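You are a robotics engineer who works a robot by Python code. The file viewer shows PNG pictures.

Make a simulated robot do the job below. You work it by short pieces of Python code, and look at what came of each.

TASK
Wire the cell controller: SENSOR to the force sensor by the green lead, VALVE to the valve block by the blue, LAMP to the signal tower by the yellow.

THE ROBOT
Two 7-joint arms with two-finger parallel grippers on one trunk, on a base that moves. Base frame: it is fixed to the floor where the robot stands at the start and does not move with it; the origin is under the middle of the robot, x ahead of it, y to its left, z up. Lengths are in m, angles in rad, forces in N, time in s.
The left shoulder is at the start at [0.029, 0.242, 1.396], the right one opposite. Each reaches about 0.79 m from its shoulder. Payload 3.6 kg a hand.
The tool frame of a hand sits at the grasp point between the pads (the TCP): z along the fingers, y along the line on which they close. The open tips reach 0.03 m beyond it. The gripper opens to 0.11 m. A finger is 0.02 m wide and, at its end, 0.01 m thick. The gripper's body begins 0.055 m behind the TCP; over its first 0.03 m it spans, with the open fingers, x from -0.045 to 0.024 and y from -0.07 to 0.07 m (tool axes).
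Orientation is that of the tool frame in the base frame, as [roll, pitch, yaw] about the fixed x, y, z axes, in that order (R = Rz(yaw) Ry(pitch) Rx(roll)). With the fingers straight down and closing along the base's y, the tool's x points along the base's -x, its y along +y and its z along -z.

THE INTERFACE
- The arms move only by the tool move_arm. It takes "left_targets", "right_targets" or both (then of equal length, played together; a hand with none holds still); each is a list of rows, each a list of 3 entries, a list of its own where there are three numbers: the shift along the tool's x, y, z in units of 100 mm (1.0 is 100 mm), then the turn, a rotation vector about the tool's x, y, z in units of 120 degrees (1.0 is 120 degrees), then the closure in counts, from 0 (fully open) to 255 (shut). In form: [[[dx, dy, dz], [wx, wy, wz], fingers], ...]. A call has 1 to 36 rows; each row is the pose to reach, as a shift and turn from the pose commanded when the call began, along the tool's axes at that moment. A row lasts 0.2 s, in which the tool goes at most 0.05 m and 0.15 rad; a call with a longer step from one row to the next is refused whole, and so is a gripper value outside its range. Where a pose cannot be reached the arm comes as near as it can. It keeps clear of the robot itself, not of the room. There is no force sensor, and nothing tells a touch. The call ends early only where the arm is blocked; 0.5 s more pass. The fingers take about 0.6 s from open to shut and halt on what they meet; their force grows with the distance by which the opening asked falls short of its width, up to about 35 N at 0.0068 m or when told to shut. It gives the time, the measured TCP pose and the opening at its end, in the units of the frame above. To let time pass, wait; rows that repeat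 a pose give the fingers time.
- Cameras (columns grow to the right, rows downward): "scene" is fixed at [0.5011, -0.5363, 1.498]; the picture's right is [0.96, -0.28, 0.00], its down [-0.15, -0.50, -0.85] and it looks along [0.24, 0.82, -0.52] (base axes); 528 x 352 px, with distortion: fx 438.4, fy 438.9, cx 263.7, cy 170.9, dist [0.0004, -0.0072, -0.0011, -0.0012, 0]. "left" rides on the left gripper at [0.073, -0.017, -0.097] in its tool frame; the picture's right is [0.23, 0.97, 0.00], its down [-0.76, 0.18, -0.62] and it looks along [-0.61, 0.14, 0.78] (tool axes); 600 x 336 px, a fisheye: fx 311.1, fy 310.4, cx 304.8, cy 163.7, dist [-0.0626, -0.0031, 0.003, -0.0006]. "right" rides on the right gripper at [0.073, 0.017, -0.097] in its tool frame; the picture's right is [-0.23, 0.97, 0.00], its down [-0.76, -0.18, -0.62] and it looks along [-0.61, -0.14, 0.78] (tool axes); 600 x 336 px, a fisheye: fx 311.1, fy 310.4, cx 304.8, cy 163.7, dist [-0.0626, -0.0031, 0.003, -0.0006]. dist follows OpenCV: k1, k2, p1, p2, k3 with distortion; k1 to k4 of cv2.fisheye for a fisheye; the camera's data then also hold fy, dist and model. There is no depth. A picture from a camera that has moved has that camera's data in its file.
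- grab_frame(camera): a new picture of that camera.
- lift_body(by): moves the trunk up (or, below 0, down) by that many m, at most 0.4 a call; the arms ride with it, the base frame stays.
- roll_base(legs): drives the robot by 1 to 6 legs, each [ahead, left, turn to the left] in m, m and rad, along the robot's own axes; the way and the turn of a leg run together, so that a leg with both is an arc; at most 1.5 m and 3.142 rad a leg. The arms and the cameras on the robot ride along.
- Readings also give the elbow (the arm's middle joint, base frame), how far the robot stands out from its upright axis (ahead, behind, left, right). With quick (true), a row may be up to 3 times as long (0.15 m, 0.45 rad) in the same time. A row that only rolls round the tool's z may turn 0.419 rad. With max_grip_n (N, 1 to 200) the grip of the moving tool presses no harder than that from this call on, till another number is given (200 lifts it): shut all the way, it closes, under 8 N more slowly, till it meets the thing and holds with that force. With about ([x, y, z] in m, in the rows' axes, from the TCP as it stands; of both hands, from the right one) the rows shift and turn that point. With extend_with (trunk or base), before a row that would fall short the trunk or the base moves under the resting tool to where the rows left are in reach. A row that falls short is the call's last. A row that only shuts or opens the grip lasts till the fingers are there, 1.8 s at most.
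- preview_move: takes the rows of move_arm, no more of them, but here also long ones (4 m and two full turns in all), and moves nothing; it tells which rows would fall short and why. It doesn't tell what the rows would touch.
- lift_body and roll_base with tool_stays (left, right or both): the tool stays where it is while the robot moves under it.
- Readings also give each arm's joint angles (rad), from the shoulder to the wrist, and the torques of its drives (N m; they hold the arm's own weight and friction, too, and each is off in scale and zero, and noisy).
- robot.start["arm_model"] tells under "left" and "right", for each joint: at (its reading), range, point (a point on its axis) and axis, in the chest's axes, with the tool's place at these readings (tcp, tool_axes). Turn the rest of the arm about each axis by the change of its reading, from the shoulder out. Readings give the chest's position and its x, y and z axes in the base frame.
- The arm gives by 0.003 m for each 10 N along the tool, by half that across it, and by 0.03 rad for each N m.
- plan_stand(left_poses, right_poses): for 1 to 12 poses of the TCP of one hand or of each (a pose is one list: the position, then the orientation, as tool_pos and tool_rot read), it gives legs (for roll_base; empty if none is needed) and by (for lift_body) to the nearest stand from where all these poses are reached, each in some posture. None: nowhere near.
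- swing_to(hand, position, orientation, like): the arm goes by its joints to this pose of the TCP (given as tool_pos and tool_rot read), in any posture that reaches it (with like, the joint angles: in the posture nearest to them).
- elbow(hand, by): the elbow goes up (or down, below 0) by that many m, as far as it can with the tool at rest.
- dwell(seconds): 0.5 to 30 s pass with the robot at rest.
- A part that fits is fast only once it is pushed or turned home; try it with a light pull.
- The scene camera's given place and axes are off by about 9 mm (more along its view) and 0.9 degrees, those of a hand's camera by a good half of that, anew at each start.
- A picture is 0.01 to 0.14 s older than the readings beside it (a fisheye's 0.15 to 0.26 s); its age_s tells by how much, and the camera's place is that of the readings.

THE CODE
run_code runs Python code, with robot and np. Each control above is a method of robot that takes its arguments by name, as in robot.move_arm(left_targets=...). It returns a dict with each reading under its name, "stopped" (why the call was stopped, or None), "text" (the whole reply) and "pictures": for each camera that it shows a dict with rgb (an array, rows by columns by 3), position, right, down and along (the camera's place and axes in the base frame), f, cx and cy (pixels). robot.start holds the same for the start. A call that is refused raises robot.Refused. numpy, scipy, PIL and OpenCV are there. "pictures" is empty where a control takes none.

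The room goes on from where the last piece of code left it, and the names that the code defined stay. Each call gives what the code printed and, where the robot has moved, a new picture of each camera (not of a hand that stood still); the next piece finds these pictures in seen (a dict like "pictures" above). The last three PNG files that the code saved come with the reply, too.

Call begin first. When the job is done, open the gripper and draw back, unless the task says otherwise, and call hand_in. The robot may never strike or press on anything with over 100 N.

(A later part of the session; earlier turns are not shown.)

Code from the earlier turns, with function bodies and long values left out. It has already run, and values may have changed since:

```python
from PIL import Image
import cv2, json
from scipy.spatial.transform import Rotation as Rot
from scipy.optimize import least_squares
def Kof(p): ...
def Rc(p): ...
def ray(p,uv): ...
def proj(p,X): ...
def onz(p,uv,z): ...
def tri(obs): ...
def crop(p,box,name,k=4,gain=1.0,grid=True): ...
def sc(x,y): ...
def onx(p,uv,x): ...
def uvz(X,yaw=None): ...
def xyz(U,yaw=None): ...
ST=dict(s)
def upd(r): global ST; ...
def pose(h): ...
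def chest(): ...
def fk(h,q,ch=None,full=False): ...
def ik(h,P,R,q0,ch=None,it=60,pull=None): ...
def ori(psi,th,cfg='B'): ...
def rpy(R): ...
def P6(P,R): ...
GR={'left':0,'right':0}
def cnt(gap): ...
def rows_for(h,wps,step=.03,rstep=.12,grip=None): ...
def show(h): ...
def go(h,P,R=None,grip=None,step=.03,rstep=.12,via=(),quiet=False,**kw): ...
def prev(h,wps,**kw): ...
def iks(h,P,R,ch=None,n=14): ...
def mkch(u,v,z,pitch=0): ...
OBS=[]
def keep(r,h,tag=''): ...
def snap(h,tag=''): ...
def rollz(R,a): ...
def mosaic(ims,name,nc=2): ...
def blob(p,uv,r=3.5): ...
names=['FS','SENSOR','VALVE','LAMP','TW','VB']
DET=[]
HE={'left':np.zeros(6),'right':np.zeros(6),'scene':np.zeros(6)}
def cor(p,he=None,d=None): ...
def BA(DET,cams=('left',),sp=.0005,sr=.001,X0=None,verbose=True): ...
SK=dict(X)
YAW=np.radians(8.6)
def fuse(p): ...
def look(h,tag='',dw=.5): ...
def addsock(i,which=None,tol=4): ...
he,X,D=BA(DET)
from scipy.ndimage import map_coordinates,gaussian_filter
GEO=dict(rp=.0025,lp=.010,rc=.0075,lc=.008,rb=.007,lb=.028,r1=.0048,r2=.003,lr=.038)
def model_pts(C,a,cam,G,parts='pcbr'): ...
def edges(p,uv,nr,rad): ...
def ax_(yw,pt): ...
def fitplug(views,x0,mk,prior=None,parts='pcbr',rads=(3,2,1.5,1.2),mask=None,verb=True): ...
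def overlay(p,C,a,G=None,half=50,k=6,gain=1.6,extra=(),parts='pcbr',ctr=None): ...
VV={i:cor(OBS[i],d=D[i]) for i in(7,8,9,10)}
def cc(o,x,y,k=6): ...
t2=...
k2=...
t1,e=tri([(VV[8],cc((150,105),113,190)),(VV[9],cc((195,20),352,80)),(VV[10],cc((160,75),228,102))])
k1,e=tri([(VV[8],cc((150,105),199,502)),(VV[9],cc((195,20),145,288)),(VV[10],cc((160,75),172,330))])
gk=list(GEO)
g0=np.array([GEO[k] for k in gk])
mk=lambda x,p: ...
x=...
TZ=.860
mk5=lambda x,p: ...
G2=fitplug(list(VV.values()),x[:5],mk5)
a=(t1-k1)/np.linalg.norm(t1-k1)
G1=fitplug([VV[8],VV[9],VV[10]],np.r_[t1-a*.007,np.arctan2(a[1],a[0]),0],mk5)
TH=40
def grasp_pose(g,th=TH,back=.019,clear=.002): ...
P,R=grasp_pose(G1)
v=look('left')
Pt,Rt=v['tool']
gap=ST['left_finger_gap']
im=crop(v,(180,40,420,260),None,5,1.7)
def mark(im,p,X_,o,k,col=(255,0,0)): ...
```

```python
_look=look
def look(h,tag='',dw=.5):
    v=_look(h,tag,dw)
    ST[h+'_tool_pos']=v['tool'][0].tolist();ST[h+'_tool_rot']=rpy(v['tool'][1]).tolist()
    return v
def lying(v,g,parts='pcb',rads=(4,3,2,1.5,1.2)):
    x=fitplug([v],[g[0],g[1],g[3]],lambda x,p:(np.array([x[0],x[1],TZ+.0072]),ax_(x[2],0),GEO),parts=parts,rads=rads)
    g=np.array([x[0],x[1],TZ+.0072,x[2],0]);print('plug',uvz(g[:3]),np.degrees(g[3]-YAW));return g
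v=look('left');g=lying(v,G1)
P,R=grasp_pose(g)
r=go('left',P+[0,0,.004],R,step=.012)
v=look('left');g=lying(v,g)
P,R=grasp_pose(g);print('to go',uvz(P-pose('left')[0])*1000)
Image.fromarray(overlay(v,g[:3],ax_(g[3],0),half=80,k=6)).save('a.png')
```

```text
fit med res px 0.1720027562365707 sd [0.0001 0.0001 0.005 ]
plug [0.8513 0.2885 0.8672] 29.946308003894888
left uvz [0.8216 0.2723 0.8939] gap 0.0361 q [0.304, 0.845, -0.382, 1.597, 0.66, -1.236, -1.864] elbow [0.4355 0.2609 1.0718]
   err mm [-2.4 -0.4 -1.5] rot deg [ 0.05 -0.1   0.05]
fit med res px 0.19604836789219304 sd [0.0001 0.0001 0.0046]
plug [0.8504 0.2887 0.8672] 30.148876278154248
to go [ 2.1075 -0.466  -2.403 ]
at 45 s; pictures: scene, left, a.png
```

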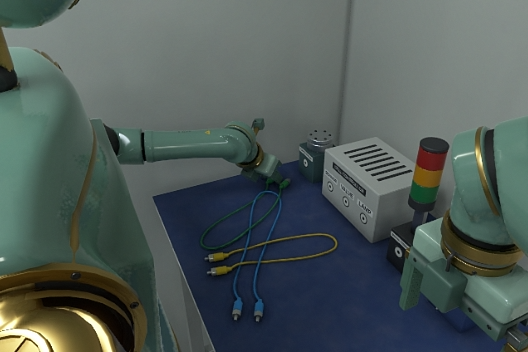

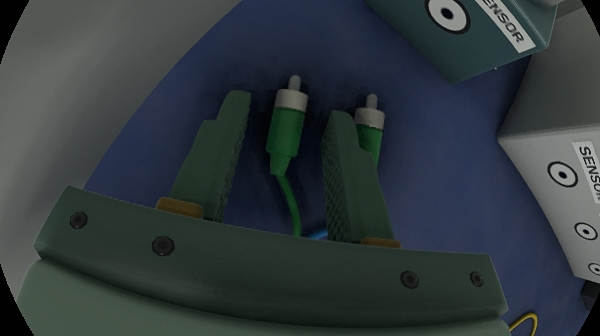

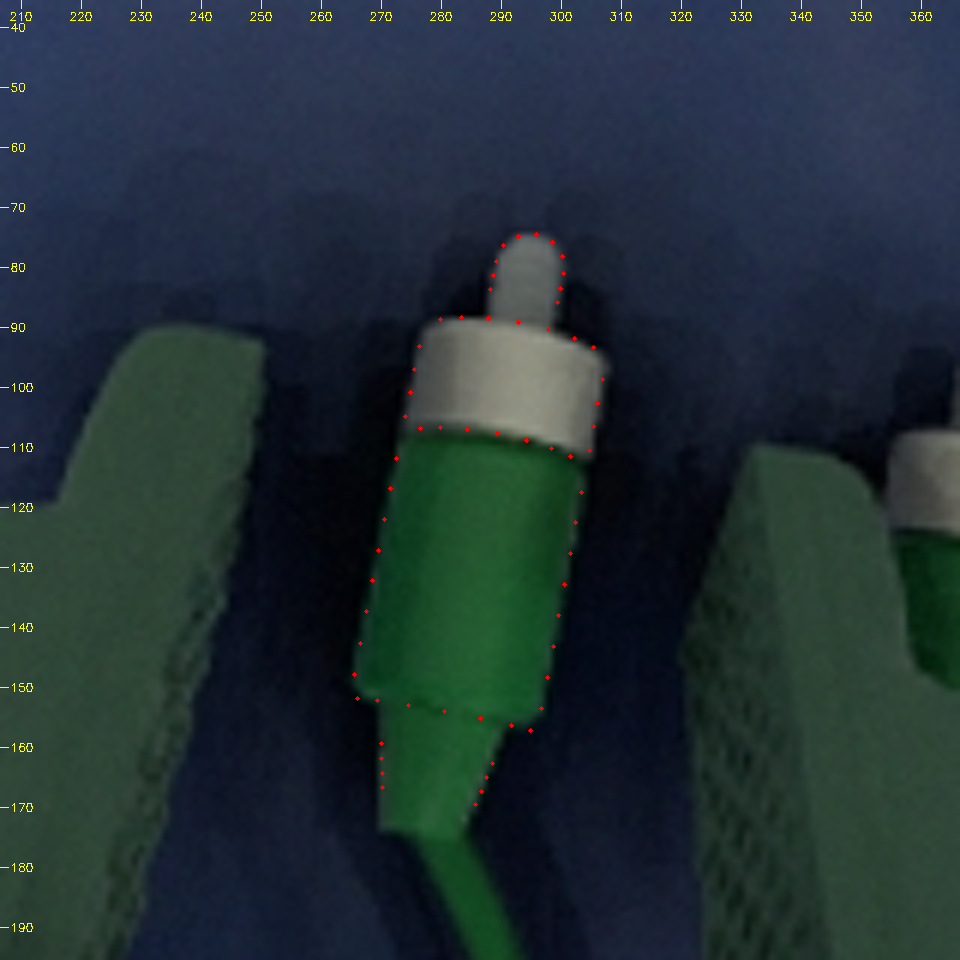

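```python
def rel(h,dU=(0,0,0),rot=None,about=None,n=1,grip=None,hold=0,**kw):
    "shift in bench axes (m); rot: rotation vector in bench axes (rad) about the base point 'about'"
    if grip is not None:GR[h]=grip
    p0,R0=pose(h);d=xyz(dU);w=np.zeros(3) if rot is None else xyz(rot);c=p0 if about is None else about
    rows=[]
    for i in range(1,n+1):
        Q=Rot.from_rotvec(w*i/n).as_matrix();Pi=c+Q@(p0-c)+d*i/n
        rows.append([(R0.T@(Pi-p0)*10).tolist(),(R0.T@w*i/n/(2*np.pi/3)).tolist(),int(GR[h])])
    rows+=[rows[-1]]*hold
    r=upd(robot.move_arm(**{h+'_targets':rows},**kw));return r
def grip(h,c,**kw):
    GR[h]=c;r=upd(robot.move_arm(**{h+'_targets':[[[0,0,0],[0,0,0],int(c)]]},**kw));print('gap',ST[h+'_finger_gap']);return r
P,R=grasp_pose(g,back=.0205,clear=.0015)
rel('left',uvz(P-pose('left')[0]));show('left')
grip('left',255)
v0=look('left');show('left')
def inhand(v,x0,parts='pc',prior=None,rads=(4,3,2,1.5,1.2)):
    "x = collar centre in tool axes, then yaw, pitch of the axis in a frame (x fwd, z up) tied to the tool"
    return fitplug([v],x0,mk_in,prior=prior,parts=parts,rads=rads)
def RH(th): 
    t=np.radians(th);return np.array([[np.cos(t),0,np.sin(t)],[0,-1,0],[np.sin(t),0,-np.cos(t)]]).T
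CURTH=TH
def mk_in(x,p):
    Pt,Rt=p['tool'];F=Rt@RH(CURTH);return Pt+F@x[:3],F@ax_(x[3],x[4]),GEO
Pt,Rt=v0['tool'];F=Rt@RH(TH);print(F)
x0=np.r_[F.T@(g[:3]-Pt),0,0];print(x0)
pr=lambda x:np.r_[(x[2]-x0[2])/.0007,x[4]/.02,x[3]/.02]
H0=inhand(v0,x0,prior=pr);print(H0)
rel('left',[0,0,.03],n=3)
v=look('left');show('left')
H1=inhand(v,H0,prior=pr);print(H1)
mosaic([overlay(v0,*mk_in(H0,v0),half=60,k=5),overlay(v,*mk_in(H1,v),half=60,k=5)],'a.png')
```

```text
left uvz [0.8234 0.2719 0.8909] gap 0.0361 q [0.309, 0.836, -0.387, 1.587, 0.653, -1.23, -1.864] elbow [0.4335 0.2611 1.0697]
gap 0.0136
left uvz [0.8238 0.2711 0.8907] gap 0.0136 q [0.314, 0.834, -0.391, 1.588, 0.658, -1.244, -1.864] elbow [0.4334 0.2558 1.0712]
[[ 0.7811 -0.6244  0.0068]
 [ 0.6244  0.7811 -0.0018]
 [-0.0042  0.0056  1.    ]]
[ 0.032   0.0017 -0.0234  0.      0.    ]
fit med res px 0.1940205435217114 sd [0.0002 0.0001 0.0007 0.0098 0.0146]
[ 0.0327 -0.0011 -0.0235  0.0111 -0.0094]
left uvz [0.8235 0.2713 0.9202] gap 0.0136 q [0.326, 0.876, -0.368, 1.662, 0.735, -1.333, -1.841] elbow [0.4352 0.2685 1.079 ]
fit med res px 0.15315081992234272 sd [0.0002 0.0001 0.0007 0.009  0.0138]
[ 0.0327 -0.0011 -0.0235  0.0025 -0.0067]
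at 49 s; pictures: scene, left, a.png
```

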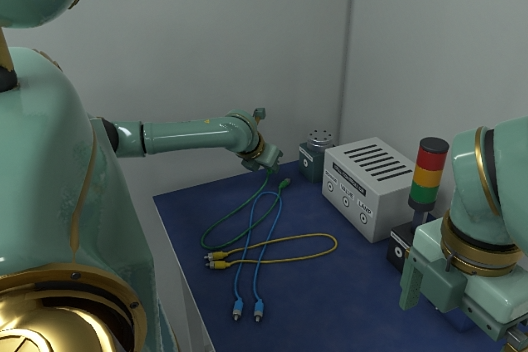

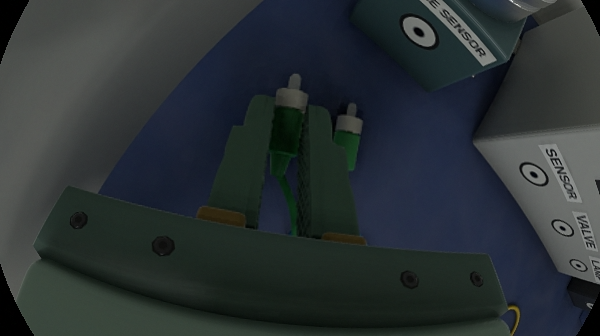

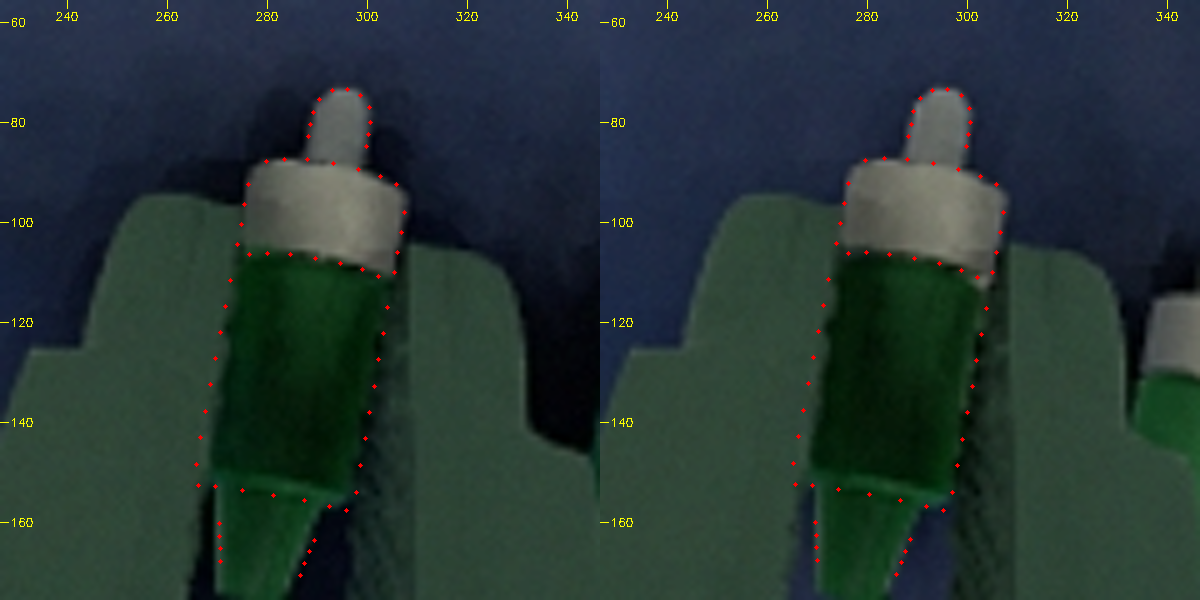

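```python
HH=H1.copy()
def tool_for(C,H,psi=0,pitch=0):
    "tool pose that puts the held plug's collar centre at C, its axis along heading psi"
    Fp=Rot.from_euler('ZY',[YAW+np.radians(psi),-np.radians(pitch)]).as_matrix()
    F=Fp@Rot.from_euler('ZY',[H[3],-H[4]]).as_matrix().T
    return C-F@H[:3],F@RH(CURTH).T
def sockfit(v,n,tol=6):
    uv=proj(v,SK[n]);c,a=blob(v,uv,tol);return c,uv,a
def report(v,n,H):
    C,a,_=mk_in(H,v);tip=C+a*GEO['lp']
    c,uv,ar=sockfit(v,n)
    d=ray(v,c);o=v['position'];Sx=o+d*((SK[n]-o)@d)
    print('socket px off',(c-uv).round(1),'area',round(ar),'seen-map mm',(uvz(Sx-SK[n])*1000).round(2))
    print('tip - map socket',(uvz(tip-SK[n])*1000).round(2),' tip - seen socket',(uvz(tip-Sx)*1000).round(2),'axis',uvz(a))
    return uvz(tip-Sx),Sx
HH[3]=0;HH[4]=-.005
P,R=tool_for(SK['FS']-xyz([.035,0,0]),HH)
r=go('left',P,R,step=.015,rstep=.08)
v=look('left');H=inhand(v,HH,prior=pr);print(H)
e,Sx=report(v,'FS',H)
Image.fromarray(overlay(v,*mk_in(H,v),half=80,k=6,extra=[SK['FS']],ctr=(295,80))).save('a.png')
sv=snap('scene');crop(sv,(190,130,350,330),'b.png',5,1.4);
```

```text
left uvz [0.8551 0.2629 0.9299] gap 0.0136 q [0.442, 0.99, -0.48, 1.503, 1.122, -0.922, -2.649] elbow [0.4454 0.2897 1.1126]
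   err mm [-2.2  0.7  1.6] rot deg [-0.28 -0.62 -0.04]
fit med res px 0.08812333167811165 sd [0.0002 0.0001 0.0006 0.009  0.0122]
[ 0.0327 -0.0011 -0.0233  0.0065 -0.0019]
socket px off [1.3 3.6] area 57 seen-map mm [-1.61 -1.12 -0.73]
tip - map socket [-27.03   0.62   2.12]  tip - seen socket [-25.42   1.74   2.86] axis [0.9999 0.0073 0.012 ]
at 51 s; pictures: scene, left, a.png, b.png
```

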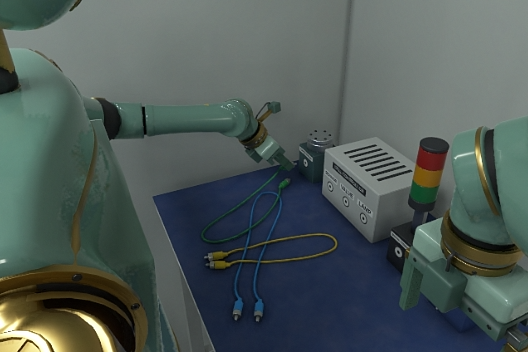

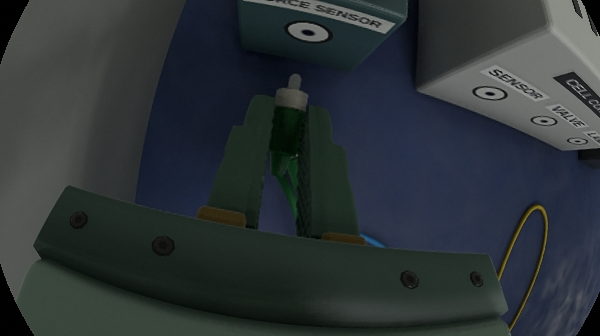

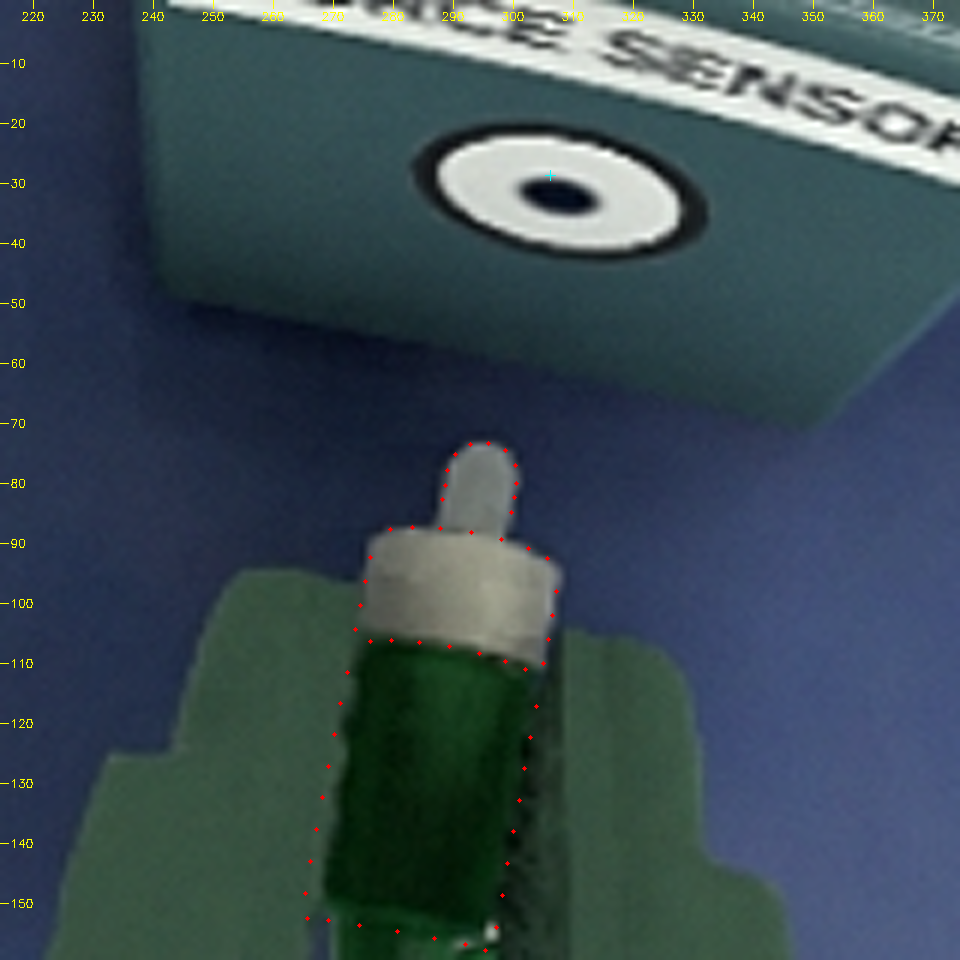

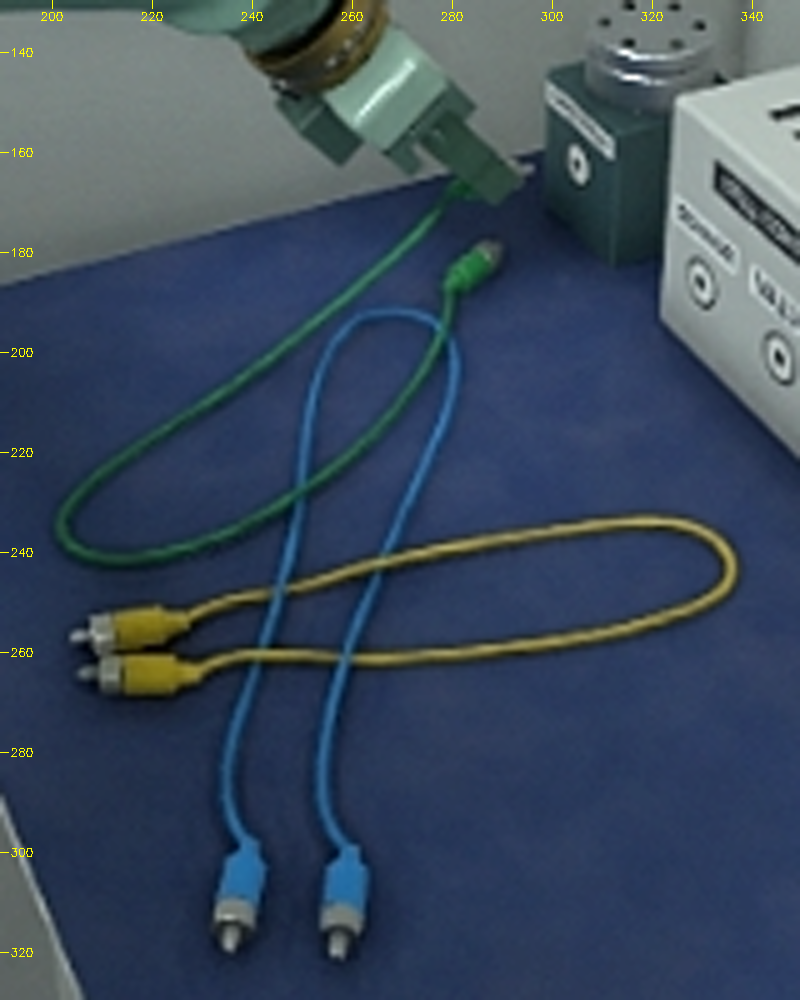

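```python
def ringpts(Sx,r,n=32):
    an=np.linspace(0,2*np.pi,n,endpoint=False)
    return Sx+xyz(np.c_[0*an,r*np.cos(an),r*np.sin(an)]),xyz(np.c_[0*an,-np.sin(an),np.cos(an)])
def darkline(p,uv,nr,rad):
    g=gaussian_filter(p['rgb'].astype(float).mean(-1),.5)
    ts=np.arange(-rad,rad+.01,.1);xy=uv[:,None,:]+ts[None,:,None]*nr[:,None,:]
    return ts,map_coordinates(g,[xy[...,1],xy[...,0]],order=3,mode='nearest')
def ringedge(p,Sx,r,rad,sign):
    P,t=ringpts(Sx,r);uv=proj(p,P);d=proj(p,P+t*1e-4)-uv;d/=np.linalg.norm(d,axis=1)[:,None];nr=np.c_[-d[:,1],d[:,0]]
    nr*=np.sign(((uv-proj(p,Sx))*nr).sum(1))[:,None]
    ts,pr_=darkline(p,uv,nr,rad+.5);g=sign*(pr_[:,10:]-pr_[:,:-10]);j=np.argmax(g,1);gm=g[np.arange(len(j)),j]
    ok=(j>0)&(j<g.shape[1]-1)&(gm>.45*np.percentile(gm,80))&(gm>8)
    return uv+ts[5:-5][j][:,None]*nr,nr,ok
# ring radius from calibration views
for i,n in[(1,'FS'),(2,'SENSOR'),(2,'LAMP'),(3,'LAMP'),(3,'SENSOR'),(4,'TW'),(8,'FS'),(8,'SENSOR'),(10,'SENSOR'),(10,'FS'),(7,'FS')]:
    p=cor(OBS[i],d=D[i]);o=[]
    for r0,sg in((.0031,1),(.0095,-1),(.0115,1)):
        tg,nr,ok=ringedge(p,SK[n],r0,1.5,sg)
        if ok.sum()<8:o.append(np.nan);continue
        so=least_squares(lambda x:((proj(p,ringpts(SK[n]+xyz([x[3]*0,x[1],x[2]]),x[0])[0])+0-tg)*nr).sum(1)[ok],[r0,0,0,0],x_scale=1e-3,loss='cauchy',f_scale=.3)
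        o+=list(so.x[:3]*1000)
    print(i,n,np.round(o,2))
```

```text
1 FS [ 3.32  0.01  0.01 10.42 -0.08  0.3  12.78 -0.09 -0.08]
2 SENSOR [ 3.26  0.02 -0.15 10.47 -0.12  0.07 12.77 -0.16 -0.13]
2 LAMP [ 3.36  0.07  0.07 10.49  0.13  0.21 12.76  0.06 -0.03]
3 LAMP [ 3.35  0.05  0.01 10.46  0.08  0.24 12.69  0.15 -0.08]
3 SENSOR [ 3.37  0.07 -0.   10.53 -0.01  0.22 12.69 -0.   -0.08]
4 TW [ 3.32 -0.01 -0.14 10.49 -0.    0.04 12.65  0.04  0.09]
8 FS [ 3.35 -0.04 -0.09 10.48 -0.07  0.21 12.67 -0.08 -0.06]
8 SENSOR [ 3.31 -0.06  0.01 10.44  0.11  0.28 12.85 -0.09  0.16]
10 SENSOR [ 3.33 -0.11 -0.02 10.51  0.01  0.11 12.8  -0.1   0.06]
10 FS [ 3.31  0.07 -0.11 10.49 -0.17  0.07 12.86 -0.18 -0.14]
7 FS [ 3.34  0.08 -0.04 10.47 -0.14  0.33 12.78 -0.03  0.22]
at 51 s; pictures: none, as the robot has not moved
```

```python
RINGS=((.00333,1),(.01048,-1),(.01276,1))
def locate(v,ns,main=None,vis=None,verb=True):
    "returns the view with its pose corrected by the sockets it sees"
    d=np.zeros(6)
    def mod(d):
        q=cor(v,np.zeros(6),d);Q=Rot.from_rotvec(d[3:]).as_matrix();P,R=v['tool']
        q['tool']=(q['position']+Q@(P-v['position']),Q@R);return q
    inn=lambda uv:8<uv[0]<592 and 8<uv[1]<328
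    ns=[n for n in ns if inn(proj(v,SK[n]))]
    bl=[]
    for n in ns:
        c,uv,ar=sockfit(v,n,5)
        if 3<ar<110 and np.linalg.norm(c-uv)<6:bl.append((n,c))
    pri=lambda d:d/np.r_[[.001]*3,[.0012]*3]
    if bl:d=least_squares(lambda d:np.r_[np.concatenate([(proj(mod(d),SK[n])-c)/.3 for n,c in bl]),pri(d)],d,x_scale=1e-3,loss='soft_l1').x
    for rad in(1.5,1.0):
        q=mod(d);T=[]
        for n in ns:
            dist=np.linalg.norm(SK[n]-q['position'])
            for r0,sg in RINGS:
                if dist>.26 and r0>.004:continue
                tg,nr,ok=ringedge(q,SK[n],r0,rad,sg)
                if vis:ok&=vis(tg)
                if ok.sum()>5:T.append((ringpts(SK[n],r0)[0][ok],tg[ok],nr[ok],1 if n==(main or n) else .5))
        f=lambda d:np.r_[np.concatenate([((proj(mod(d),P)-tg)*nr).sum(1)*w/.35 for P,tg,nr,w in T]),pri(d)]
        so=least_squares(f,d,x_scale=1e-3,loss='soft_l1');d=so.x
    sd=np.sqrt(np.diag(np.linalg.inv(so.jac.T@so.jac)))
    if verb:print('locate',[n for n,c in bl],'d mm',(uvz(d[:3])*1000).round(2),'deg',np.degrees(d[3:]).round(2),'sd',(sd[:3]*1000).round(2),'res',round(np.median(np.abs(so.fun))*.35,2))
    return mod(d)
def offs(v,n,H,others=None):
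    q=locate(v,others or names,n);C,a,_=mk_in(H,q);e=uvz(C+a*GEO['lp']-SK[n])
    print('tip - socket mm',(e*1000).round(2),'axis',uvz(a));return e,q
e,q=offs(v,'FS',H,['FS','SENSOR','VALVE','LAMP'])
e,q=offs(v,'FS',H,['FS'])
HH=H.copy();HH[3]=0.003
e,q=offs(v,'FS',HH,['FS','SENSOR','VALVE','LAMP'])
C,a,_=mk_in(HH,v)
au=uvz(a)
rel('left',np.array([-.006,0,0])-e,rot=np.cross(au,[1,0,0]),about=C+a*GEO['lp'],n=3)
v=look('left');H=inhand(v,HH,prior=pr);print(H)
e,q=offs(v,'FS',H,['FS','SENSOR','VALVE','LAMP'])
Image.fromarray(overlay(q,*mk_in(H,q),half=60,k=8,extra=[SK['FS']],ctr=(295,80))).save('a.png')
```

```text
locate ['FS', 'SENSOR', 'VALVE', 'LAMP'] d mm [1.35 1.32 0.62] deg [-0.03 -0.08 -0.03] sd [0.29 0.19 0.24] res 0.1
tip - socket mm [-25.51   1.8    2.81] axis [0.9999 0.0067 0.0133]
locate ['FS'] d mm [ 1.9   1.09 -0.11] deg [ 0.01 -0.02  0.  ] sd [0.32 0.2  0.44] res 0.12
tip - socket mm [-25.08   1.73   2.03] axis [0.9999 0.0073 0.0123]
locate ['FS', 'SENSOR', 'VALVE', 'LAMP'] d mm [1.35 1.32 0.62] deg [-0.03 -0.08 -0.03] sd [0.29 0.19 0.24] res 0.1
tip - socket mm [-25.51   1.77   2.81] axis [0.9999 0.0031 0.0133]
fit med res px 0.09049831096155103 sd [0.0002 0.0001 0.0006 0.01   0.0143]
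[ 0.0327 -0.0011 -0.0233  0.0079 -0.0003]
locate ['FS', 'SENSOR', 'VALVE', 'LAMP'] d mm [0.34 0.35 0.18] deg [-0.01 -0.07  0.02] sd [0.24 0.16 0.23] res 0.11
tip - socket mm [-4.62 -0.35 -0.92] axis [ 1.      0.0075 -0.0017]
at 53 s; pictures: scene, left, a.png
```

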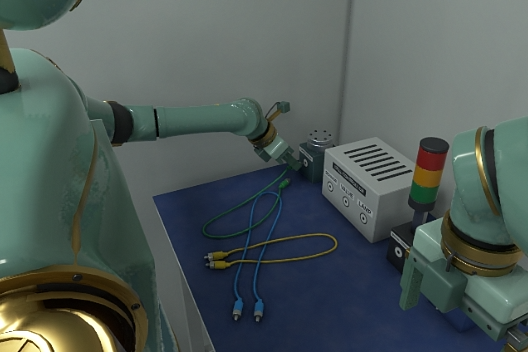

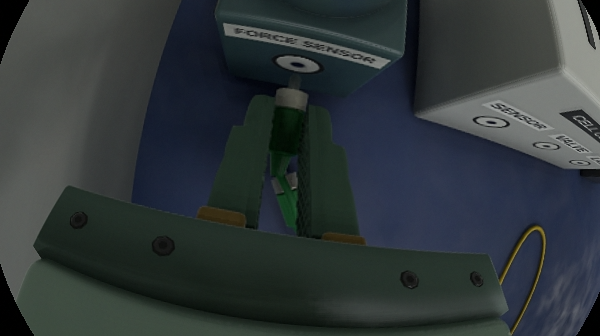

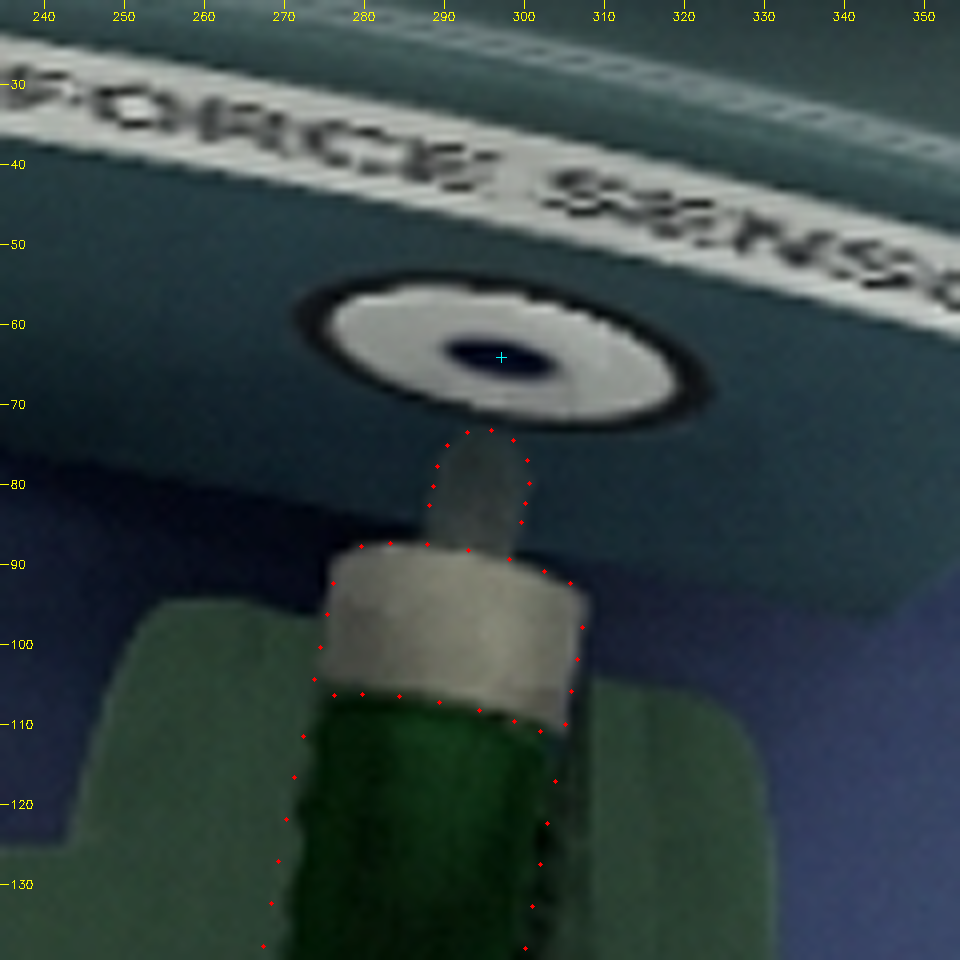

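```python
def force(h,t0):
    q=ST[h+'_joint angles'];p,r_,pts,ax=fk(h,q,None,True);J=np.cross(ax,p-pts).T
    dt=np.array(ST[h+'_joint torques'])-t0
    return uvz(np.linalg.lstsq(J.T,dt,rcond=None)[0]).round(1),dt.round(2)
rel('left',[.002,-e[1],-e[2]],n=2)
v=look('left');e,q=offs(v,'FS',H,['FS','SENSOR','VALVE','LAMP']);t0=np.array(ST['left_joint torques'])
im0=overlay(q,*mk_in(H,q),half=40,k=8,extra=[SK['FS']],ctr=(295,85))
rel('left',[.004-e[0],-e[1]*.7,-e[2]*.7],n=5)
v=look('left');e,q=offs(v,'FS',H,['FS','SENSOR','VALVE','LAMP']);print(force('left',t0))
mosaic([im0,overlay(q,*mk_in(H,q),half=40,k=8,extra=[SK['FS']],ctr=(295,85))],'a.png')
```

```text
locate ['FS', 'SENSOR', 'VALVE', 'LAMP'] d mm [0.61 0.21 0.52] deg [-0.01 -0.07  0.01] sd [0.25 0.17 0.23] res 0.11
tip - socket mm [-3.44 -0.14  0.5 ] axis [ 1.      0.0077 -0.0011]
locate ['SENSOR', 'VALVE', 'LAMP'] d mm [ 1.18  1.42 -0.44] deg [-0.01 -0.04 -0.03] sd [0.2  0.17 0.24] res 0.11
tip - socket mm [ 2.04 -0.05 -0.38] axis [ 1.      0.0062 -0.0018]
(array([ 3.4,  0.8, -0.6]), array([ 1.07,  0.02,  0.15, -0.13, -0.21,  0.13,  0.02]))
at 56 s; pictures: scene, left, a.png
```

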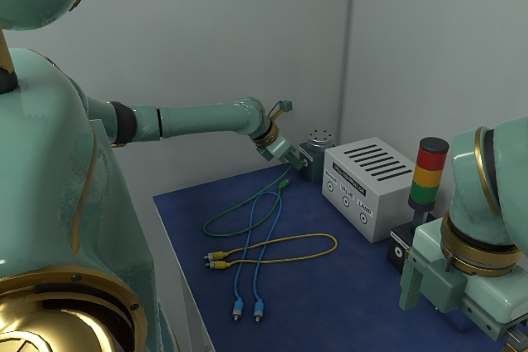

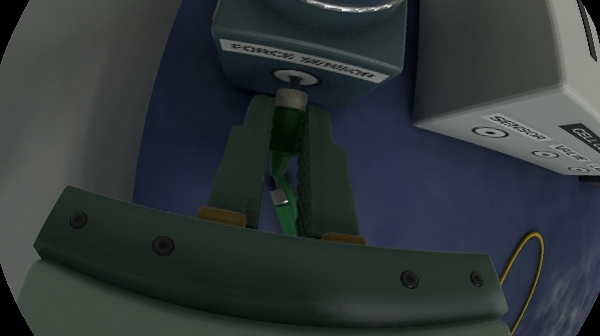

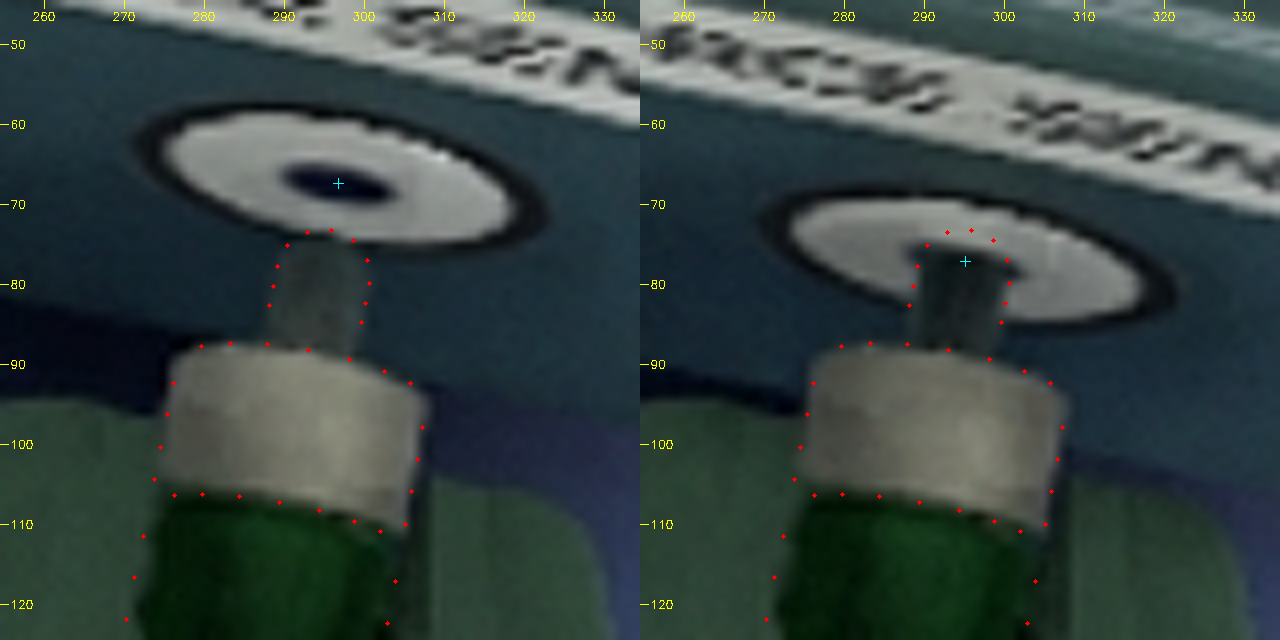

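```python
ims=[]
def step(n,du,dv=0,dz=0,k=3):
    global e,q,v
    rel('left',[du,dv,dz],n=k)
    v=look('left');e,q=offs(v,n,H);print('force',force('left',t0),'gap',ST['left_finger_gap'])
    ims.append(overlay(q,*mk_in(H,q),half=40,k=7,extra=[SK[n]],ctr=(295,100)))
step('FS',.004);step('FS',.003)
mosaic(ims,'a.png')
```

```text
locate ['SENSOR', 'VALVE'] d mm [-0.28  0.91  0.34] deg [-0.03 -0.03 -0.01] sd [0.19 0.18 0.25] res 0.13
tip - socket mm [ 4.57  0.03 -0.26] axis [ 1.      0.0041 -0.0065]
force (array([10.1,  2.5, -0.9]), array([ 3.31,  0.1 ,  1.36, -0.21, -0.67,  0.55,  0.04])) gap 0.0136
locate ['FS', 'SENSOR', 'VALVE'] d mm [0.14 0.88 0.41] deg [-0.02 -0.01  0.02] sd [0.18 0.18 0.26] res 0.12
tip - socket mm [ 5.66  0.06 -0.19] axis [ 1.      0.0019 -0.0097]
force (array([14. ,  3.4, -1.3]), array([ 4.49,  0.03,  1.93, -0.23, -1.01,  0.75,  0.05])) gap 0.0136
at 58 s; pictures: scene, left, a.png
```

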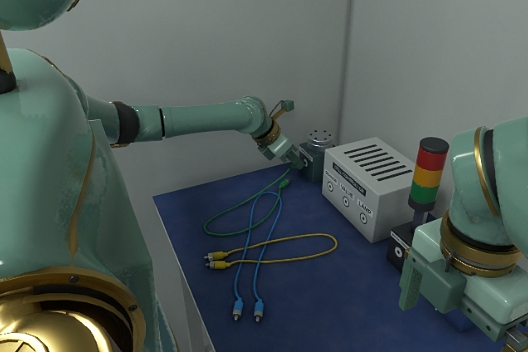

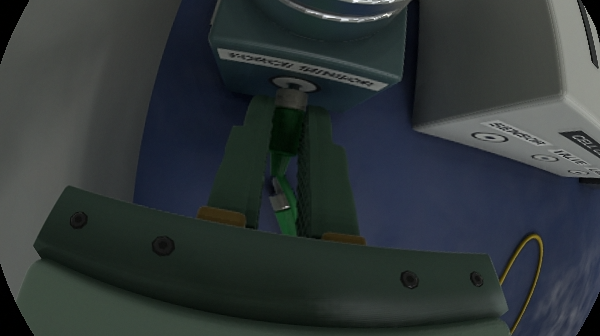

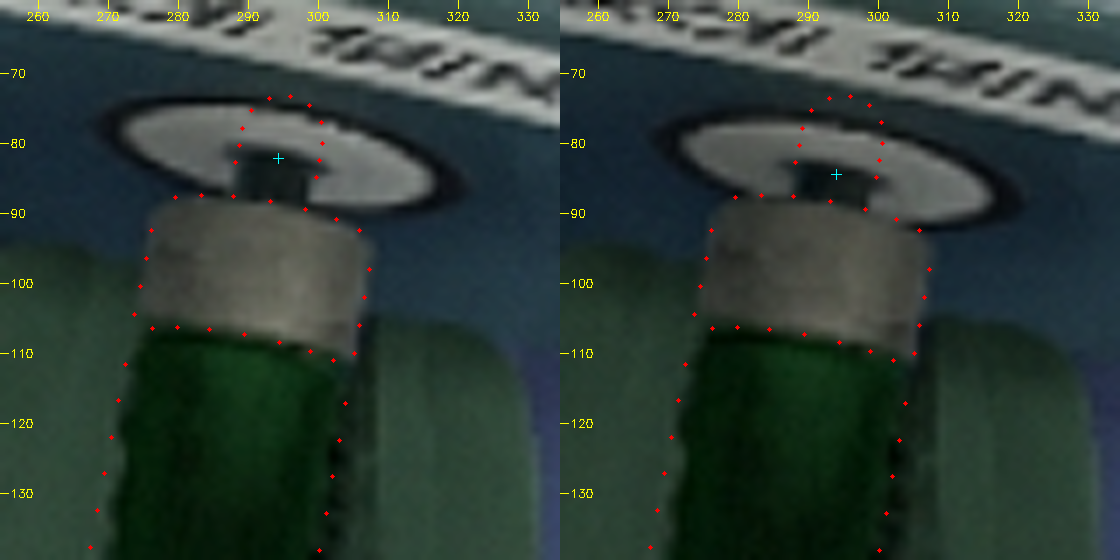

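```python
ims=[]
step('FS',.003);step('FS',.003)
mosaic(ims,'a.png')
```

```text
locate ['SENSOR', 'VALVE'] d mm [0.31 0.58 0.63] deg [-0.01 -0.02 -0.04] sd [0.19 0.18 0.26] res 0.14
tip - socket mm [ 9.73 -0.01 -0.2 ] axis [ 0.9999  0.0042 -0.0103]
force (array([14.8,  3.6, -1.7]), array([ 4.58, -0.05,  1.86, -0.34, -0.95,  0.67,  0.03])) gap 0.0136
locate ['SENSOR', 'VALVE'] d mm [-0.15  0.43  0.88] deg [-0.02 -0.01  0.02] sd [0.18 0.18 0.26] res 0.1
tip - socket mm [ 9.82 -0.   -0.42] axis [ 0.9999  0.008  -0.0138]
force (array([23.2,  1.3, -2.1]), array([ 7.39, -2.53,  2.48,  1.09, -0.5 ,  1.51,  0.01])) gap 0.0136
at 61 s; pictures: scene, left, a.png
```

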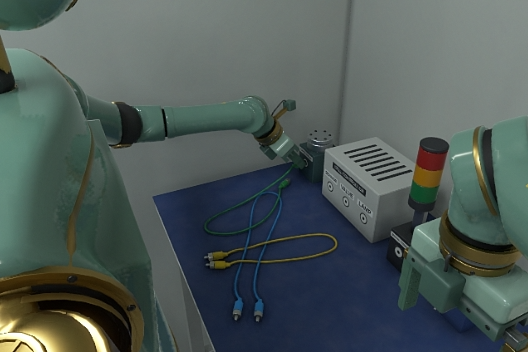

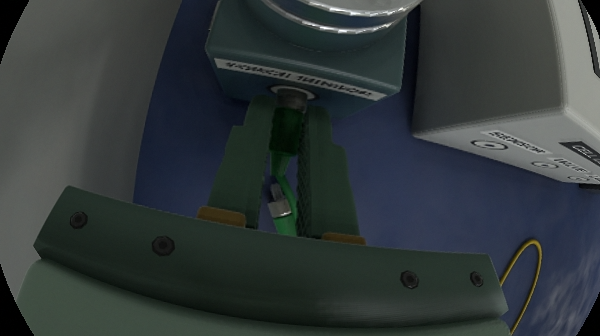

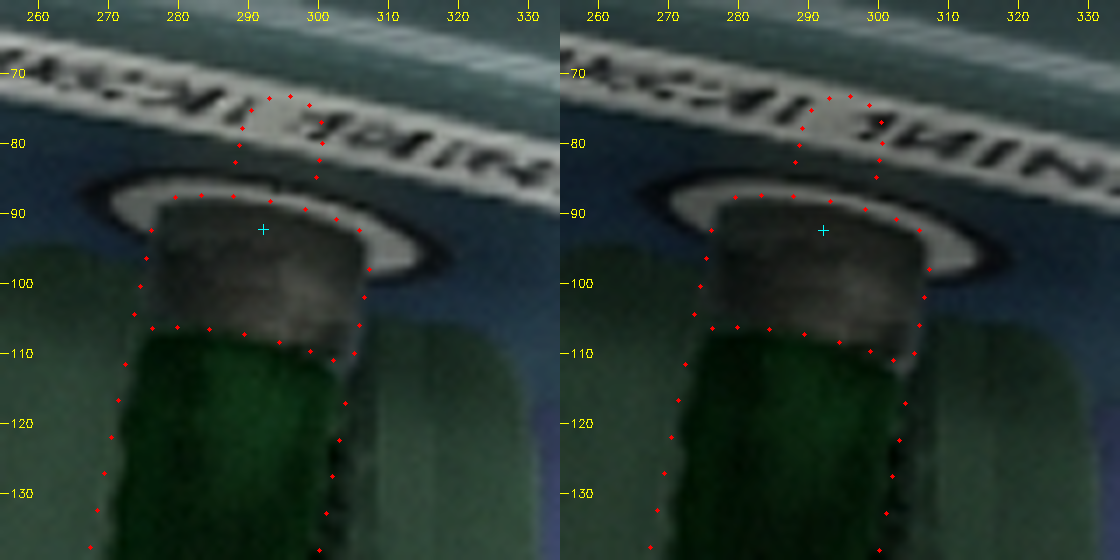

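```python
ims=[]
step('FS',-.007);step('FS',-.002)
mosaic(ims,'a.png')
```

```text
locate ['SENSOR', 'VALVE'] d mm [0.21 0.65 0.88] deg [-0.03 -0.02 -0.02] sd [0.18 0.19 0.26] res 0.11
tip - socket mm [ 9.75 -0.03 -0.23] axis [ 1.      0.0075 -0.0006]
force (array([ 5.5,  0.9, -2.8]), array([ 0.67, -0.63, -0.29, -0.53, -0.13, -0.03, -0.03])) gap 0.0136
locate ['SENSOR', 'VALVE', 'LAMP'] d mm [ 0.66 -0.11  0.79] deg [-0.02 -0.03 -0.02] sd [0.2  0.18 0.25] res 0.1
tip - socket mm [ 9.71 -0.02 -0.27] axis [1.     0.0076 0.0057]
force (array([-4.3,  0.1, -1.6]), array([-2.11,  0.35, -1.54, -0.78,  0.16, -0.68, -0.02])) gap 0.0136
at 64 s; pictures: scene, a.png
```

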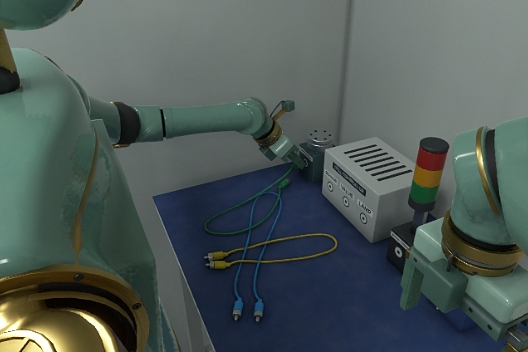

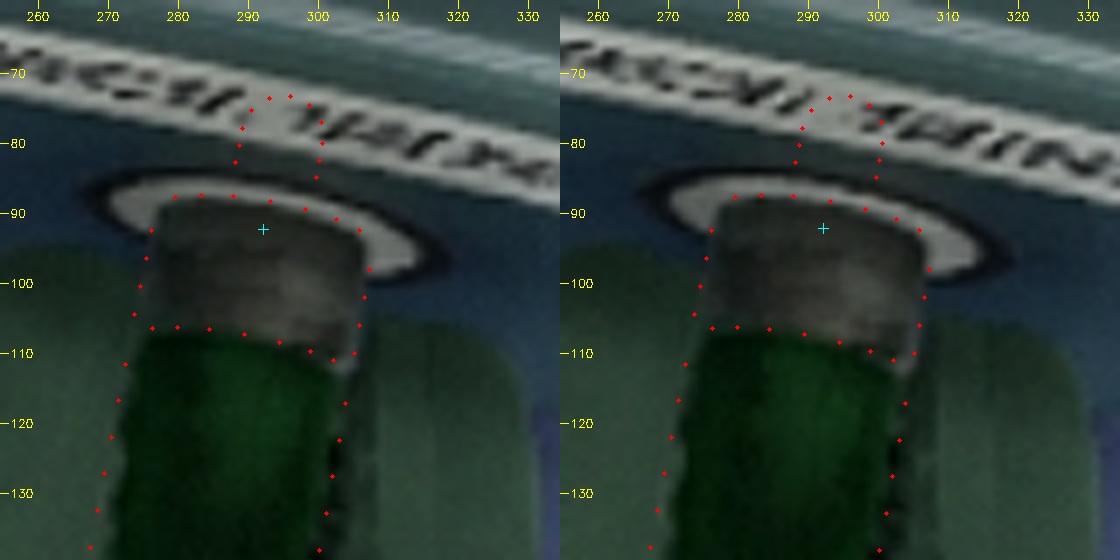

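```python
rel('left',[.0015,0,0])
grip('left',cnt(.034))
rel('left',[-.02,0,.04],n=4)
v=look('left');show('left')
crop(v,(180,20,420,260),'a.png',4,1.8)
r=go('left',xyz([.83,.22,.965]),ori(30,42))
v2=look('left')
crop(v2,(150,0,420,260),'b.png',4,1.8)
crop(snap('scene'),(190,130,350,330),'c.png',5,1.4);
```

```text
gap 0.0345
left uvz [0.8716 0.2615 0.9674] gap 0.0345 q [0.552, 1.004, -0.506, 1.515, 1.196, -1.052, -2.611] elbow [0.4622 0.2898 1.1275]
left uvz [0.8304 0.2206 0.9651] gap 0.0345 q [0.414, 0.866, -0.445, 1.827, 0.761, -1.557, -1.649] elbow [0.4509 0.2639 1.0826]
   err mm [0.4 0.6 0.1] rot deg [ 0.02 -0.27  0.05]
at 68 s; pictures: scene, left, a.png, b.png, c.png
```

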